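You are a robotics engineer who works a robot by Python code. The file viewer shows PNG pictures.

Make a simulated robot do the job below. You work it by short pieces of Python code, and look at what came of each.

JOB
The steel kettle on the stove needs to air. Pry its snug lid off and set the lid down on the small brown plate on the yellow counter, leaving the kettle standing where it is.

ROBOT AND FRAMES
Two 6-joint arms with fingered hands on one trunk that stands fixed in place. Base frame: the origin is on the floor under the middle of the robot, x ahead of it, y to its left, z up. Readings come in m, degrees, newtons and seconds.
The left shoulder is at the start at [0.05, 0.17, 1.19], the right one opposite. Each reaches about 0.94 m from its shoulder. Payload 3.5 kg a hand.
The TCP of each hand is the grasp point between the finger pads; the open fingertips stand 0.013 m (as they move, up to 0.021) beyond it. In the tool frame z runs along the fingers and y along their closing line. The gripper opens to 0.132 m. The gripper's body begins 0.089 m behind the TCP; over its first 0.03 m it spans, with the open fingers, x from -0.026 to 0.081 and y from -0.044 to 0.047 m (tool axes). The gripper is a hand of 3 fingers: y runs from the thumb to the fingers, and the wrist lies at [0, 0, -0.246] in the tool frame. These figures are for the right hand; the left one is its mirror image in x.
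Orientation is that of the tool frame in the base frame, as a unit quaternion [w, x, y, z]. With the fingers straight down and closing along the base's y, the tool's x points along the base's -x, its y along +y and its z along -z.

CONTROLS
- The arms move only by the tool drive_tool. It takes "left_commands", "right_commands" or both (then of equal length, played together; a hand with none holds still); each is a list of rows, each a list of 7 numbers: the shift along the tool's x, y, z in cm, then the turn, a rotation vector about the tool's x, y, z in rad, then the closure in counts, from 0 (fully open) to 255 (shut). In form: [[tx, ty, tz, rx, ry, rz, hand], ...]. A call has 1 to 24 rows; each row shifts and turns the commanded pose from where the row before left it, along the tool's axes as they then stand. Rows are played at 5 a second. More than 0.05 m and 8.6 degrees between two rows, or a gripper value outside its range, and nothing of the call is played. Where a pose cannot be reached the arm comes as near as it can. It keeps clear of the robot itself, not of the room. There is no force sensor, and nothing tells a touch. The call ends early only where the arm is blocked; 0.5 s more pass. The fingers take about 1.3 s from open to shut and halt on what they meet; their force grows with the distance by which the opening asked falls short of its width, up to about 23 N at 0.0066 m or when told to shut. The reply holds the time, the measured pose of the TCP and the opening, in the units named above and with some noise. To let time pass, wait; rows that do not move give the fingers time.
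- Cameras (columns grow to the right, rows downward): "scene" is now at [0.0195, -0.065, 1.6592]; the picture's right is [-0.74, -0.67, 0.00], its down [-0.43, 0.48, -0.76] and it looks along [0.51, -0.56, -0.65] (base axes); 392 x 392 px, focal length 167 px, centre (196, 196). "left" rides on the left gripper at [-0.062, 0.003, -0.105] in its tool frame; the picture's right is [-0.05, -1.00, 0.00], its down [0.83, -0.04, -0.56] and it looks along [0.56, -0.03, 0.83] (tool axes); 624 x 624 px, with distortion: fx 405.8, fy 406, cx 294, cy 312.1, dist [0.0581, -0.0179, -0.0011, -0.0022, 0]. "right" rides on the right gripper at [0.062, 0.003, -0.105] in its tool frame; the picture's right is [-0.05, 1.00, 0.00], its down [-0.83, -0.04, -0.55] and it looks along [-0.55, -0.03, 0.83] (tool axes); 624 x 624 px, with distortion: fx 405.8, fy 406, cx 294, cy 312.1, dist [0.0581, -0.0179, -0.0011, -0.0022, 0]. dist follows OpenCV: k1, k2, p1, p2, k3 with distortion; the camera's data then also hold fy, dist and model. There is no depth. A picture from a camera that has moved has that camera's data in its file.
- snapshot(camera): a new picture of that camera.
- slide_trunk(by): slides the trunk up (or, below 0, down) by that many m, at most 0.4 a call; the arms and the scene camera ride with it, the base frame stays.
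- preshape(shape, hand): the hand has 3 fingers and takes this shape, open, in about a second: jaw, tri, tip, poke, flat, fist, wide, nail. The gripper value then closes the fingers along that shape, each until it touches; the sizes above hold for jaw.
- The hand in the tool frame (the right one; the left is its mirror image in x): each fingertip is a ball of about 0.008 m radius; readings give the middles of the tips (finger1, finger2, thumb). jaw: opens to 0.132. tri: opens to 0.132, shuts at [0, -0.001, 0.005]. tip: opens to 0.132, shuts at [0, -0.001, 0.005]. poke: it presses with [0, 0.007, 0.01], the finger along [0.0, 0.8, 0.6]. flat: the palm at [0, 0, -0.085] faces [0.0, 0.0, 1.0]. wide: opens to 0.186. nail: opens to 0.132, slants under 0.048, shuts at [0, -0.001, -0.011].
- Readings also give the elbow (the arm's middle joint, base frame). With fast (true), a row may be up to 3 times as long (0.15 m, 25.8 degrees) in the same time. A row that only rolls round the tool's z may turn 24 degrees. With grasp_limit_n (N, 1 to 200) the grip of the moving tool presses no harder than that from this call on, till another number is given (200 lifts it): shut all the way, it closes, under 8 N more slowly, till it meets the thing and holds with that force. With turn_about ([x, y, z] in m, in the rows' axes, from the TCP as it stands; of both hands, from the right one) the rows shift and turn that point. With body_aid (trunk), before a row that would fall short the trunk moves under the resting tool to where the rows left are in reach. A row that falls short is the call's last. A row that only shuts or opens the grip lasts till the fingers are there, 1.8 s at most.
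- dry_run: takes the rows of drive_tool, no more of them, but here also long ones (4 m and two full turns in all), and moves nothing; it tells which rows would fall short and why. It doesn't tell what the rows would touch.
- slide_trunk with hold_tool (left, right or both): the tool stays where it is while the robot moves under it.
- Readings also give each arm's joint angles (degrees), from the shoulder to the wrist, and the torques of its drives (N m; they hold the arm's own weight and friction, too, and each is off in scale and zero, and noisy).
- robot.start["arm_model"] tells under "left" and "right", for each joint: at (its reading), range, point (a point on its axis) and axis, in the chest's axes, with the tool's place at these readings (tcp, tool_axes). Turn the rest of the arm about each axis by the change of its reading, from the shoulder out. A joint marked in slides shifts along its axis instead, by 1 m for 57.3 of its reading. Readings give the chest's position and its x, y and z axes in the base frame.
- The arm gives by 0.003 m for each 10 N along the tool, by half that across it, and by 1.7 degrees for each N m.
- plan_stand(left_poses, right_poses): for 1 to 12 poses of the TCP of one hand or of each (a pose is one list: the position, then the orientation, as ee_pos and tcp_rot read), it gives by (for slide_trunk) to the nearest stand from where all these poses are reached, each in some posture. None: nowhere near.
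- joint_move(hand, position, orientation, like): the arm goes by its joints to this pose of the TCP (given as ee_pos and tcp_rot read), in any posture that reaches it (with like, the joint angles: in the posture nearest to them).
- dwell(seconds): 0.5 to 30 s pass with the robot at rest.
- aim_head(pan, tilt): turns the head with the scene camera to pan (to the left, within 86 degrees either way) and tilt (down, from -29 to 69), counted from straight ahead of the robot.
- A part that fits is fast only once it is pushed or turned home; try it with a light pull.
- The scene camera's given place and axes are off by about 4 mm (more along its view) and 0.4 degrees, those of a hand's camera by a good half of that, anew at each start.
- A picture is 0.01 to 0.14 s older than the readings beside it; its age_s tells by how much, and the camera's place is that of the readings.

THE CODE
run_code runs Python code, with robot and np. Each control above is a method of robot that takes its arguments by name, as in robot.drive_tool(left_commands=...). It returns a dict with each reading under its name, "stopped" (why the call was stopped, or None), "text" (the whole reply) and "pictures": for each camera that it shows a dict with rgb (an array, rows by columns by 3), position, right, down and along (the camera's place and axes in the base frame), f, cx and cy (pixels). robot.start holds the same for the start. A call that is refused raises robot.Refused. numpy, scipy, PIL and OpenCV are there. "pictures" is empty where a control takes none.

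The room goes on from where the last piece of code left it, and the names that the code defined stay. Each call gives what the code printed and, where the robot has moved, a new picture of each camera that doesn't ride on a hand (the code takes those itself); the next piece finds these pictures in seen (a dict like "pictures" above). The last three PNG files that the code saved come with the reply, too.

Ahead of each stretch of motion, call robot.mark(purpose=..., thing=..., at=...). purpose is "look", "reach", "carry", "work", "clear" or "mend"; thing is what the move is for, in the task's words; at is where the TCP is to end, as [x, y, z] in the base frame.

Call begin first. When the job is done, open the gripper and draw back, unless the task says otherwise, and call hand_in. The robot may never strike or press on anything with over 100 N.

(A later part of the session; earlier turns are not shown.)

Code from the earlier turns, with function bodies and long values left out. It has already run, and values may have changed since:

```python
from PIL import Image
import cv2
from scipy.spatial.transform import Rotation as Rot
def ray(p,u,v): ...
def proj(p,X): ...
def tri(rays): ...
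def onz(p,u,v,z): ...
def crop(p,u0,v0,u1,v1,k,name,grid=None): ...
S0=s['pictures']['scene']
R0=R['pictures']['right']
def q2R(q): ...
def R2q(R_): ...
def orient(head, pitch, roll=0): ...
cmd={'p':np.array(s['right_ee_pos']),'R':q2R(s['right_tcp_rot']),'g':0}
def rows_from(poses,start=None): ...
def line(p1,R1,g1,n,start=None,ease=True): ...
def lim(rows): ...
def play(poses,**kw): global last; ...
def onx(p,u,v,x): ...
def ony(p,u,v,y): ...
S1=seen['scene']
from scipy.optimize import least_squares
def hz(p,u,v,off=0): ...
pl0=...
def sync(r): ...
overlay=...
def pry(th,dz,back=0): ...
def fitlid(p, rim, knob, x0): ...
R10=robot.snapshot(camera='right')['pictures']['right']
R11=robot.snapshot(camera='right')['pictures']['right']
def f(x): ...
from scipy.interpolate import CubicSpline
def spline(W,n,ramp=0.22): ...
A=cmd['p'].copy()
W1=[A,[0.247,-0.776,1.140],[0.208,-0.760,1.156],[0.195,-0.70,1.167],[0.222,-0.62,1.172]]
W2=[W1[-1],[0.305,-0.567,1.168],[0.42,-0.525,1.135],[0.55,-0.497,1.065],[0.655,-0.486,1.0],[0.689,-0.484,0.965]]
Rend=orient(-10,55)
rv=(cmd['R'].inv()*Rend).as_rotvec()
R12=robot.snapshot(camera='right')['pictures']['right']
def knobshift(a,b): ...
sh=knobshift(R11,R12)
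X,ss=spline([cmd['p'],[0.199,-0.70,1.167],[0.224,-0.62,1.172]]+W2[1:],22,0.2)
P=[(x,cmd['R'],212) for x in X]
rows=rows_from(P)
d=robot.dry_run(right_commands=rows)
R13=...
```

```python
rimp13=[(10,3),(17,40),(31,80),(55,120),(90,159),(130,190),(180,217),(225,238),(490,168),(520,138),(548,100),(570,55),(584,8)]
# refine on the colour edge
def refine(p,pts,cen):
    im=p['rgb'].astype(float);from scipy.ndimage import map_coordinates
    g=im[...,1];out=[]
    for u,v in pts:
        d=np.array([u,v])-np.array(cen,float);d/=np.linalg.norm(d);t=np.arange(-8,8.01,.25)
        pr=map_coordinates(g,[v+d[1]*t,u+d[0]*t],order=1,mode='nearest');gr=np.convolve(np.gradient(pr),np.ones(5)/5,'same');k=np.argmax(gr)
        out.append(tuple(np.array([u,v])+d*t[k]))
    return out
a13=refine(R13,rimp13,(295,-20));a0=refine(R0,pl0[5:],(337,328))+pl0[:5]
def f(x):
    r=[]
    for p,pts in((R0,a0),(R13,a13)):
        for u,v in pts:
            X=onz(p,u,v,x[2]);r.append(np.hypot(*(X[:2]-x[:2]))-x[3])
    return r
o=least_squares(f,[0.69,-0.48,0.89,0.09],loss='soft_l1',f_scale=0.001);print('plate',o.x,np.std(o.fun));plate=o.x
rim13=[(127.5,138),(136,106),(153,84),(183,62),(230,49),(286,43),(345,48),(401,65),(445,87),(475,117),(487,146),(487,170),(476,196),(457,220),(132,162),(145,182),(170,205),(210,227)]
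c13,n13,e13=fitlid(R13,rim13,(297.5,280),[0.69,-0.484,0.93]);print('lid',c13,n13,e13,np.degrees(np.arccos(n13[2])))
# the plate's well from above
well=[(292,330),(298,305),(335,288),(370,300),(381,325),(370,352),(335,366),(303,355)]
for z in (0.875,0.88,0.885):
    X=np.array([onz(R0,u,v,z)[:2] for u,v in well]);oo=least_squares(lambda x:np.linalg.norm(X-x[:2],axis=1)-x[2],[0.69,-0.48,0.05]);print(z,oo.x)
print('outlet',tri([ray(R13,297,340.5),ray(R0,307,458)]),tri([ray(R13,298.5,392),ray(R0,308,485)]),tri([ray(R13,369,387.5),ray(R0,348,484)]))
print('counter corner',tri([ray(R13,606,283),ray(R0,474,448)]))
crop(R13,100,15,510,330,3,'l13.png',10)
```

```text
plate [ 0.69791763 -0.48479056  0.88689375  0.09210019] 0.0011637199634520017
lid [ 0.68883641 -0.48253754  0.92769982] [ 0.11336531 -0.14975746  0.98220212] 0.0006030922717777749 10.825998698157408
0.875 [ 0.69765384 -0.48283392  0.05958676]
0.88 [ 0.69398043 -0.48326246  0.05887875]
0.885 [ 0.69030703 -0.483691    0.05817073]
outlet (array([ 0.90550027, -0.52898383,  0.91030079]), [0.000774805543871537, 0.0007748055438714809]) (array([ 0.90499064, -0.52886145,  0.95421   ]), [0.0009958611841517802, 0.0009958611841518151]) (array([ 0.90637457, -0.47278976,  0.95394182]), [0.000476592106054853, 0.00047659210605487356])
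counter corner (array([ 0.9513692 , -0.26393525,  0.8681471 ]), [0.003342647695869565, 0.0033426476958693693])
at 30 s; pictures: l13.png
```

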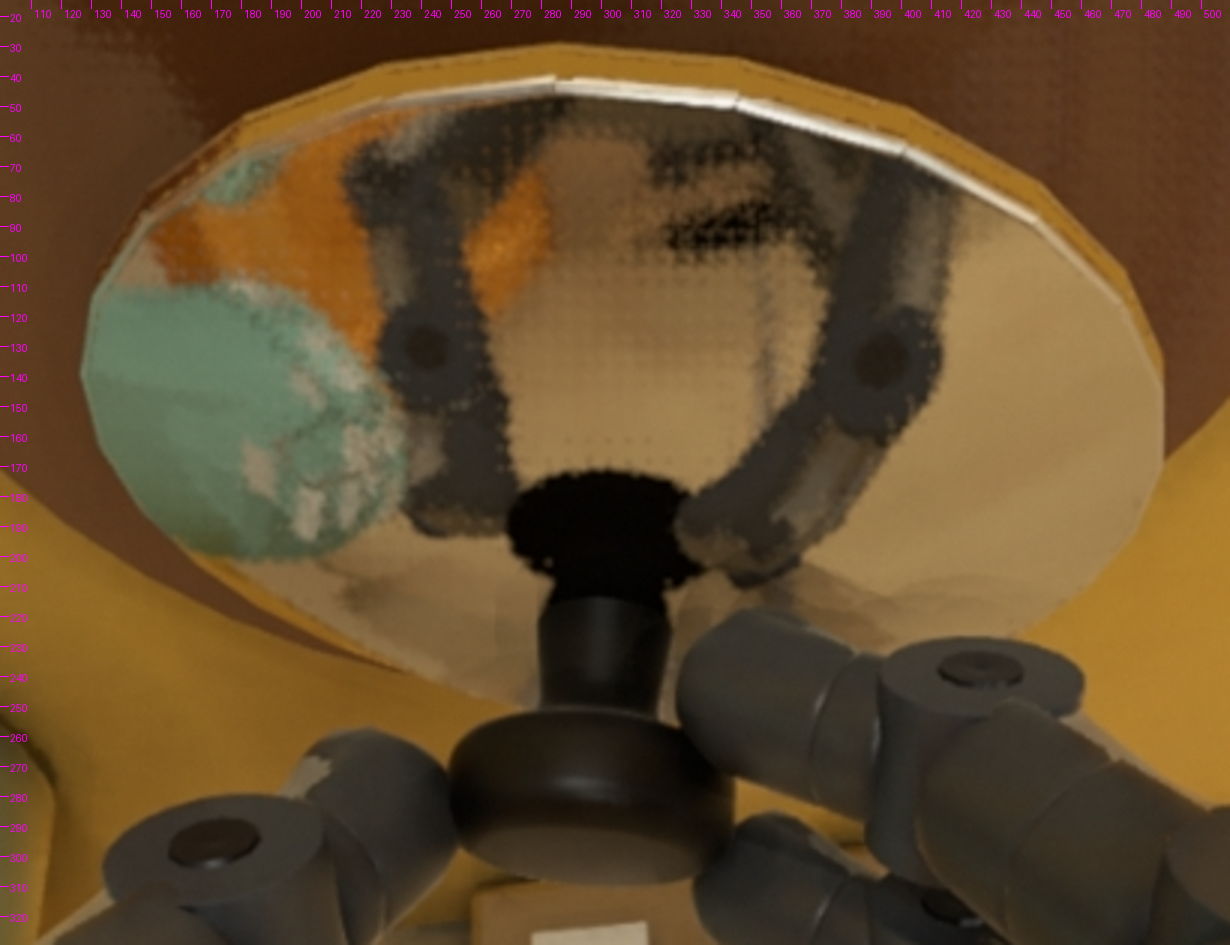

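```python
sync(last)
pm=cmd['p'].copy();R0c=cmd['R']
ax=np.cross(n13,[0,0,1]);rv=ax/np.linalg.norm(ax)*np.arccos(n13[2])
Ct=np.array([0.6975,-0.4843,0.8795])
P=[]
for u,w in zip((0.14,0.36,0.58,0.76,0.89,0.96,1.0),(0.2,0.5,0.78,0.95,1,1,1)):
    Q=Rot.from_rotvec(rv*w)
    c=c13+(Ct-c13)*np.array([w,w,u])
    P.append((c+Q.apply(pm-c13),Q*R0c,212))
rows=rows_from(P);print(lim(rows),P[-1][0])
d=robot.dry_run(right_commands=rows);print(d['text'])
if 'every row is in reach' in d['text']:
    robot.mark(purpose='carry',thing='kettle lid',at=list(map(float,P[-1][0])))
    play(P);print(last['right_fingertips'])
    R14=robot.snapshot(camera='right')['pictures']['right']
    print('knob shift',knobshift(R13,R14))
    overlay(R14,last,'r14.png',[(plate[:3],plate[3]),(Ct,0.054)])
```

```text
(np.float64(1.081420885217512), np.float64(3.247799609447219)) [ 0.69478735 -0.48127768  0.91507317]
every row is in reach
right fingertips at the last pose, as now bent (base frame): [[0.693, -0.465, 0.902], [0.712, -0.466, 0.917], [0.695, -0.504, 0.915]]
stopped None t 31.6 pos [ 0.6966 -0.4817  0.9183] err mm [ 1.8 -0.4  3.2] rot err [-0.15  0.01  0.02] w 0.0215
 q [28.1, 80.6, 0.0, 7.9, 11.0, -38.3, -116.9] tau [0.67, 6.9, -0.53, -1.92, -0.09, -0.46, -0.09] chest [0.0006, -0.0008, 1.1878]
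[[0.0113, 0.0177, 0.0049], [-0.0114, 0.02, 0.0061], [-0.0002, -0.0199, 0.0038]]
knob shift (0, 3, 0.9045233130455017)
at 32 s; pictures: scene, r14.png
```

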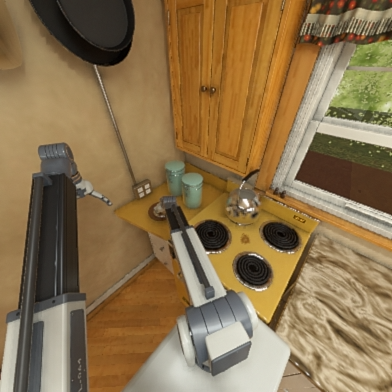

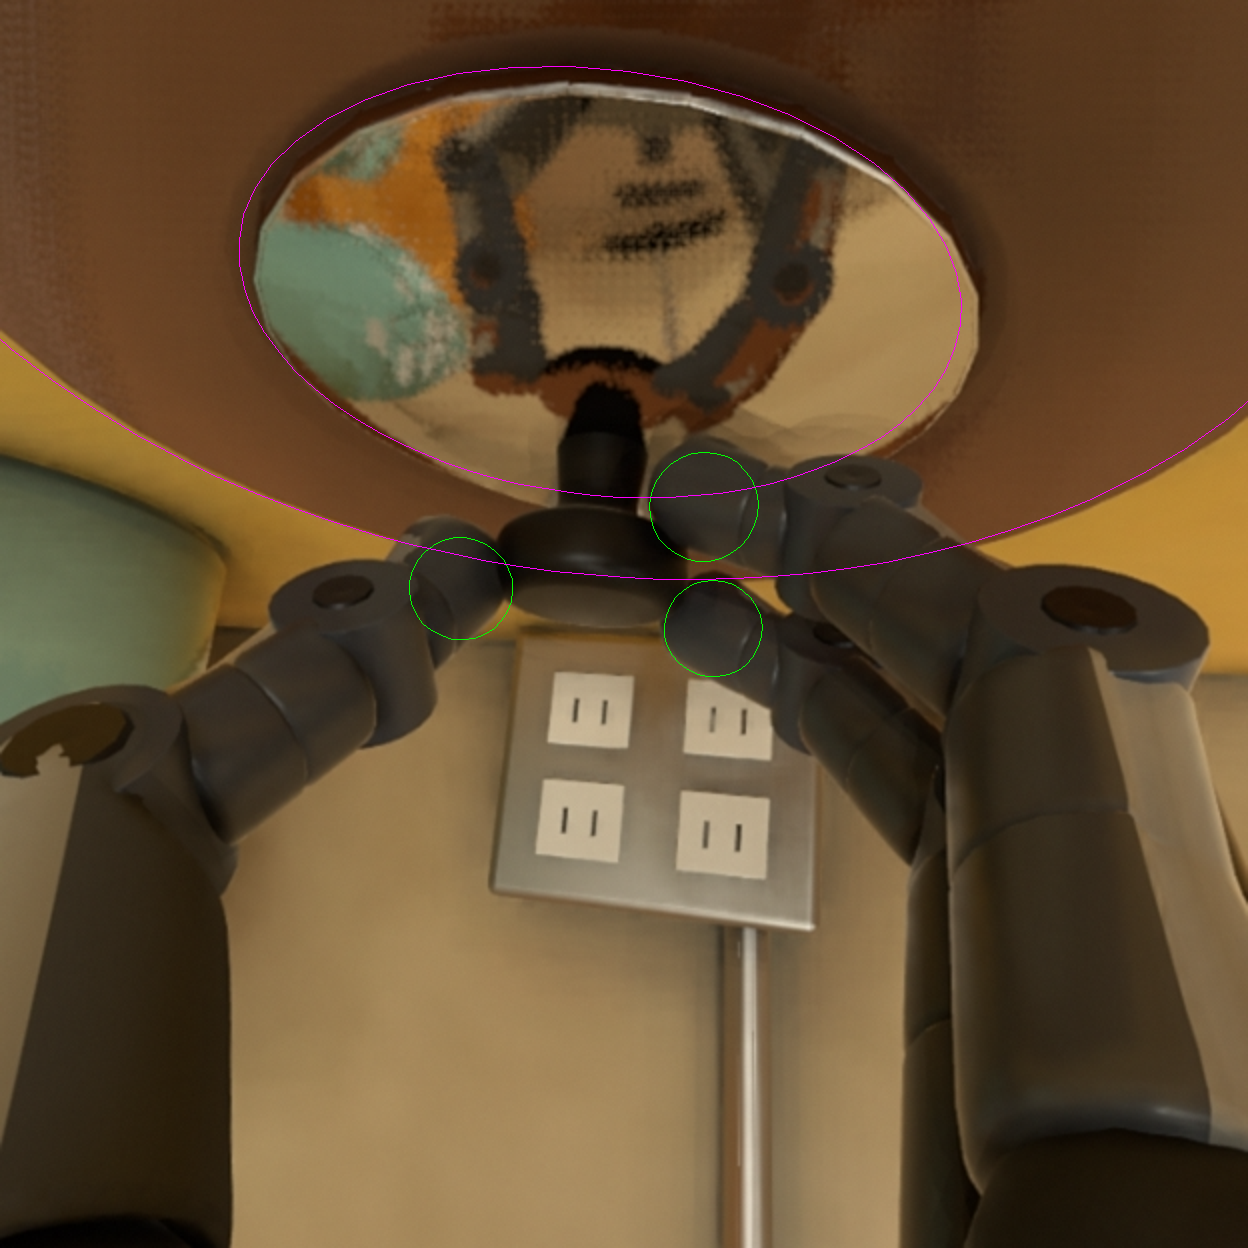

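```python
p0,R0c=cmd['p'].copy(),cmd['R']
end=np.array([0.595,-0.468,1.04])
P=[(p0,R0c,150)]
X,ss=spline([p0,p0+[-0.018,0.002,0.03],end],8,0.35)
rv=(R0c.inv()*orient(-10,52)).as_rotvec()
P+=[(x,R0c*Rot.from_rotvec(rv*u),150*(1-min(1,(i+1)/7))) for i,(x,u) in enumerate(zip(X,ss))]
rows=rows_from(P);print(lim(rows))
d=robot.dry_run(right_commands=rows);print(d['text'])
if 'every row is in reach' in d['text']:
    robot.mark(purpose='clear',thing='kettle lid',at=list(map(float,end)))
    play(P)
    R15=robot.snapshot(camera='right')['pictures']['right']
    overlay(R15,last,'r15.png',[(plate[:3],plate[3])])
    Sn=robot.snapshot(camera='scene')['pictures']['scene']
    a=Image.fromarray(S0['rgb'][150:250,140:290]).resize((1050,700),Image.BICUBIC);b=Image.fromarray(Sn['rgb'][150:250,140:290]).resize((1050,700),Image.BICUBIC)
    im=Image.new('RGB',(1050,1400));im.paste(a,(0,0));im.paste(b,(0,700));im.save('cmp.png')
```

```text
(np.float64(2.865994441693009), np.float64(1.552953678633207))
every row is in reach
right fingertips at the last pose, as now bent (base frame): [[0.593, -0.451, 1.03], [0.612, -0.452, 1.043], [0.595, -0.49, 1.038]]
stopped None t 35.0 pos [ 0.5959 -0.4677  1.0393] err mm [ 0.9  0.3 -0.7] rot err [-0.19  0.42  0.09] w 0.1313
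 q [34.3, 95.5, 0.0, 3.5, 16.5, -61.2, -117.9] tau [0.2, 8.94, -0.48, 2.35, 0.34, 0.41, 0.03] chest [0.001, -0.0011, 1.1876]
at 35 s; pictures: scene, r15.png, cmp.png
```

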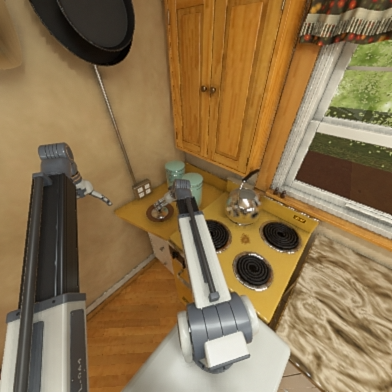

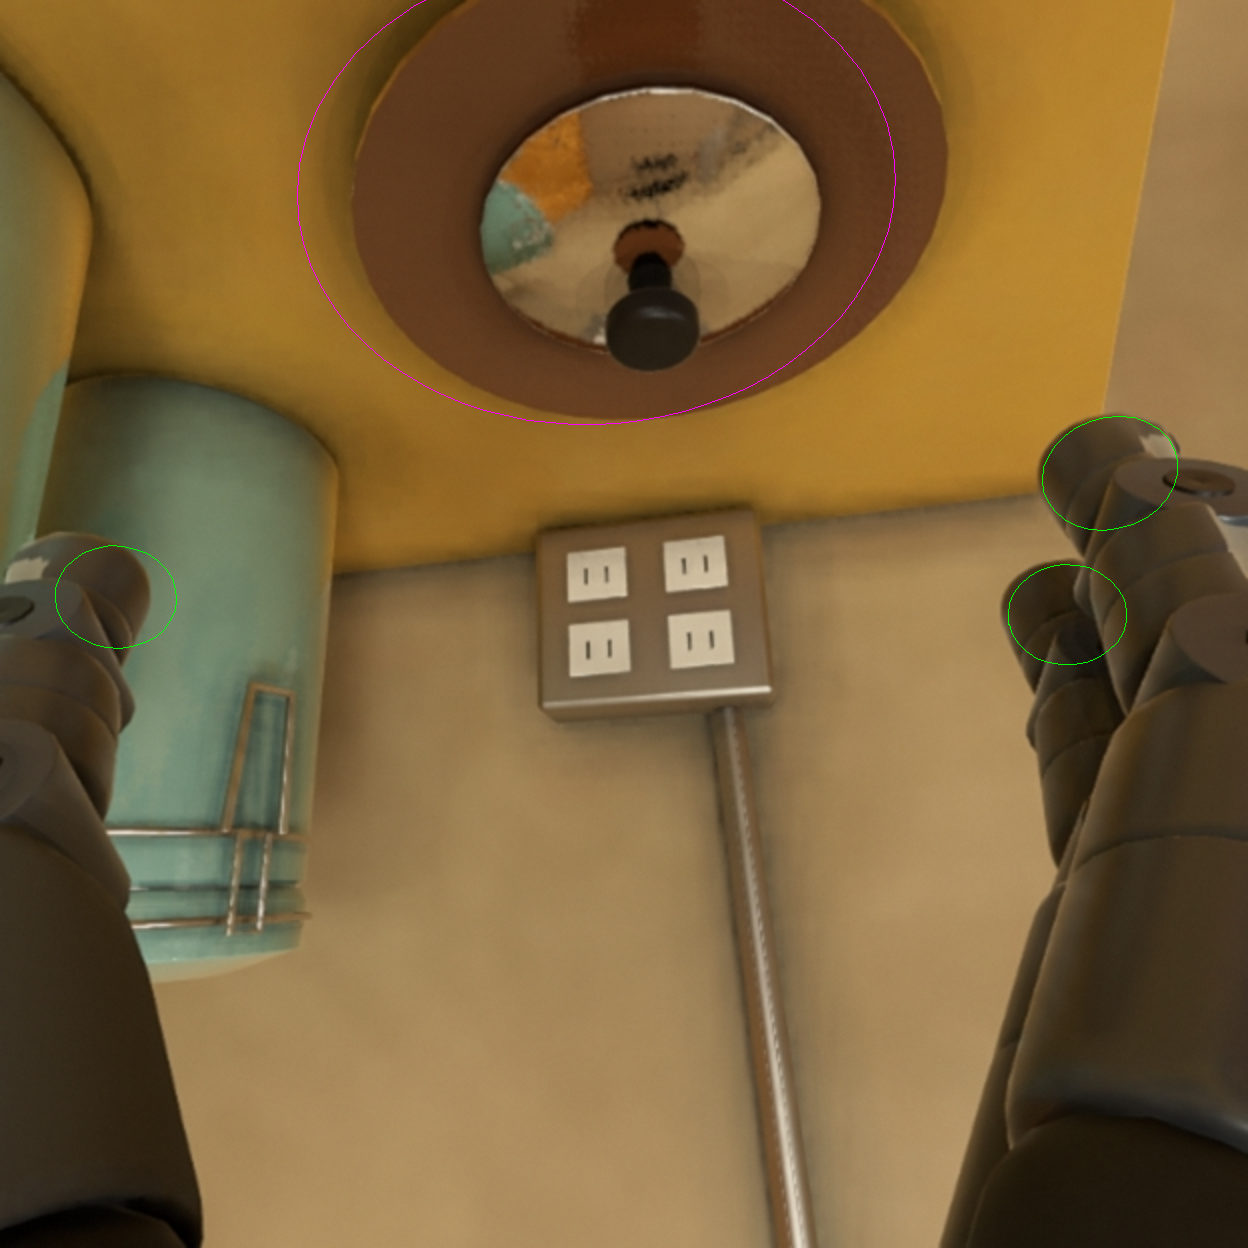

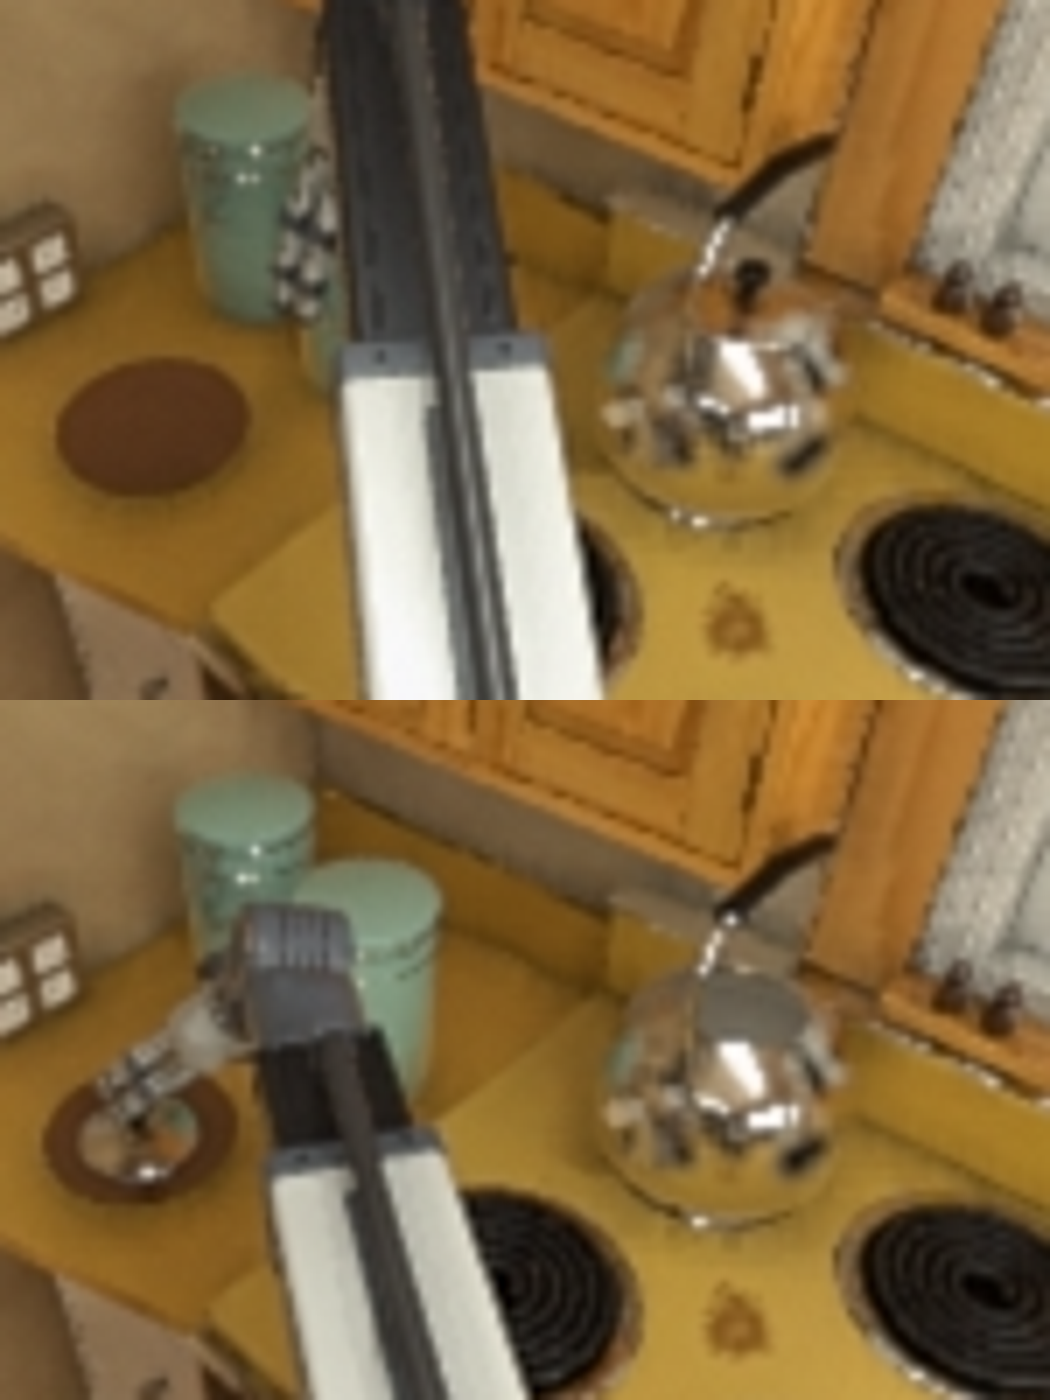

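```python
pts=[(176,100),(184,55),(205,23),(190,145),(230,187),(280,206),(320,209),(380,197),(430,165),(463,120),(474,80),(465,42),(440,10)]
pts=refine(R15,pts,(325,90))
X=np.array([onz(R15,u,v,plate[2])[:2] for u,v in pts]);oo=least_squares(lambda x:np.linalg.norm(X-x[:2],axis=1)-x[2],[0.69,-0.48,0.09],loss='soft_l1',f_scale=0.001);print('plate now',oo.x,'shift',oo.x[:2]-plate[:2])
print('knob',onz(R15,326,164,0.9145))
print('outlet check',proj(R15,[[0.9055,-0.529,0.9103],[0.9064,-0.4728,0.954]])*2)
a=Image.fromarray(S1['rgb'][150:230,150:220]).resize((700,800),Image.BICUBIC);b=Image.fromarray(Sn['rgb'][150:230,150:220]).resize((700,800),Image.BICUBIC)
im=Image.new('RGB',(1400,800));im.paste(a,(0,0));im.paste(b,(700,0));im.save('cmp2.png')
```

```text
plate now [ 0.69857333 -0.46951322  0.0909604 ] shift [0.0006557  0.01527733]
knob [ 0.69672343 -0.4674696   0.9145    ]
outlet check [[596.3104004  576.43367513]
 [700.56505643 641.25888929]]
at 35 s; pictures: cmp2.png
```

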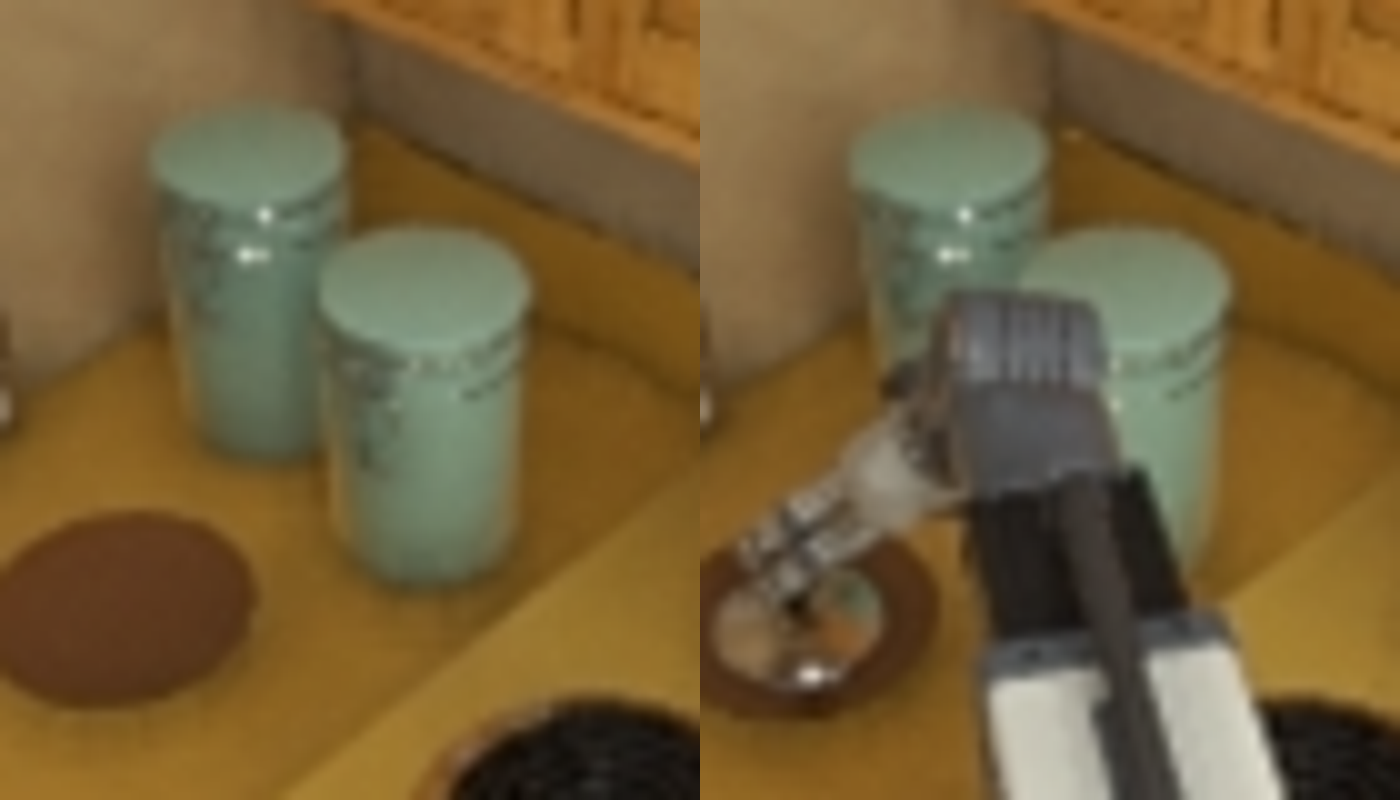

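Request:
hand_in()

```text
Handed in.
```

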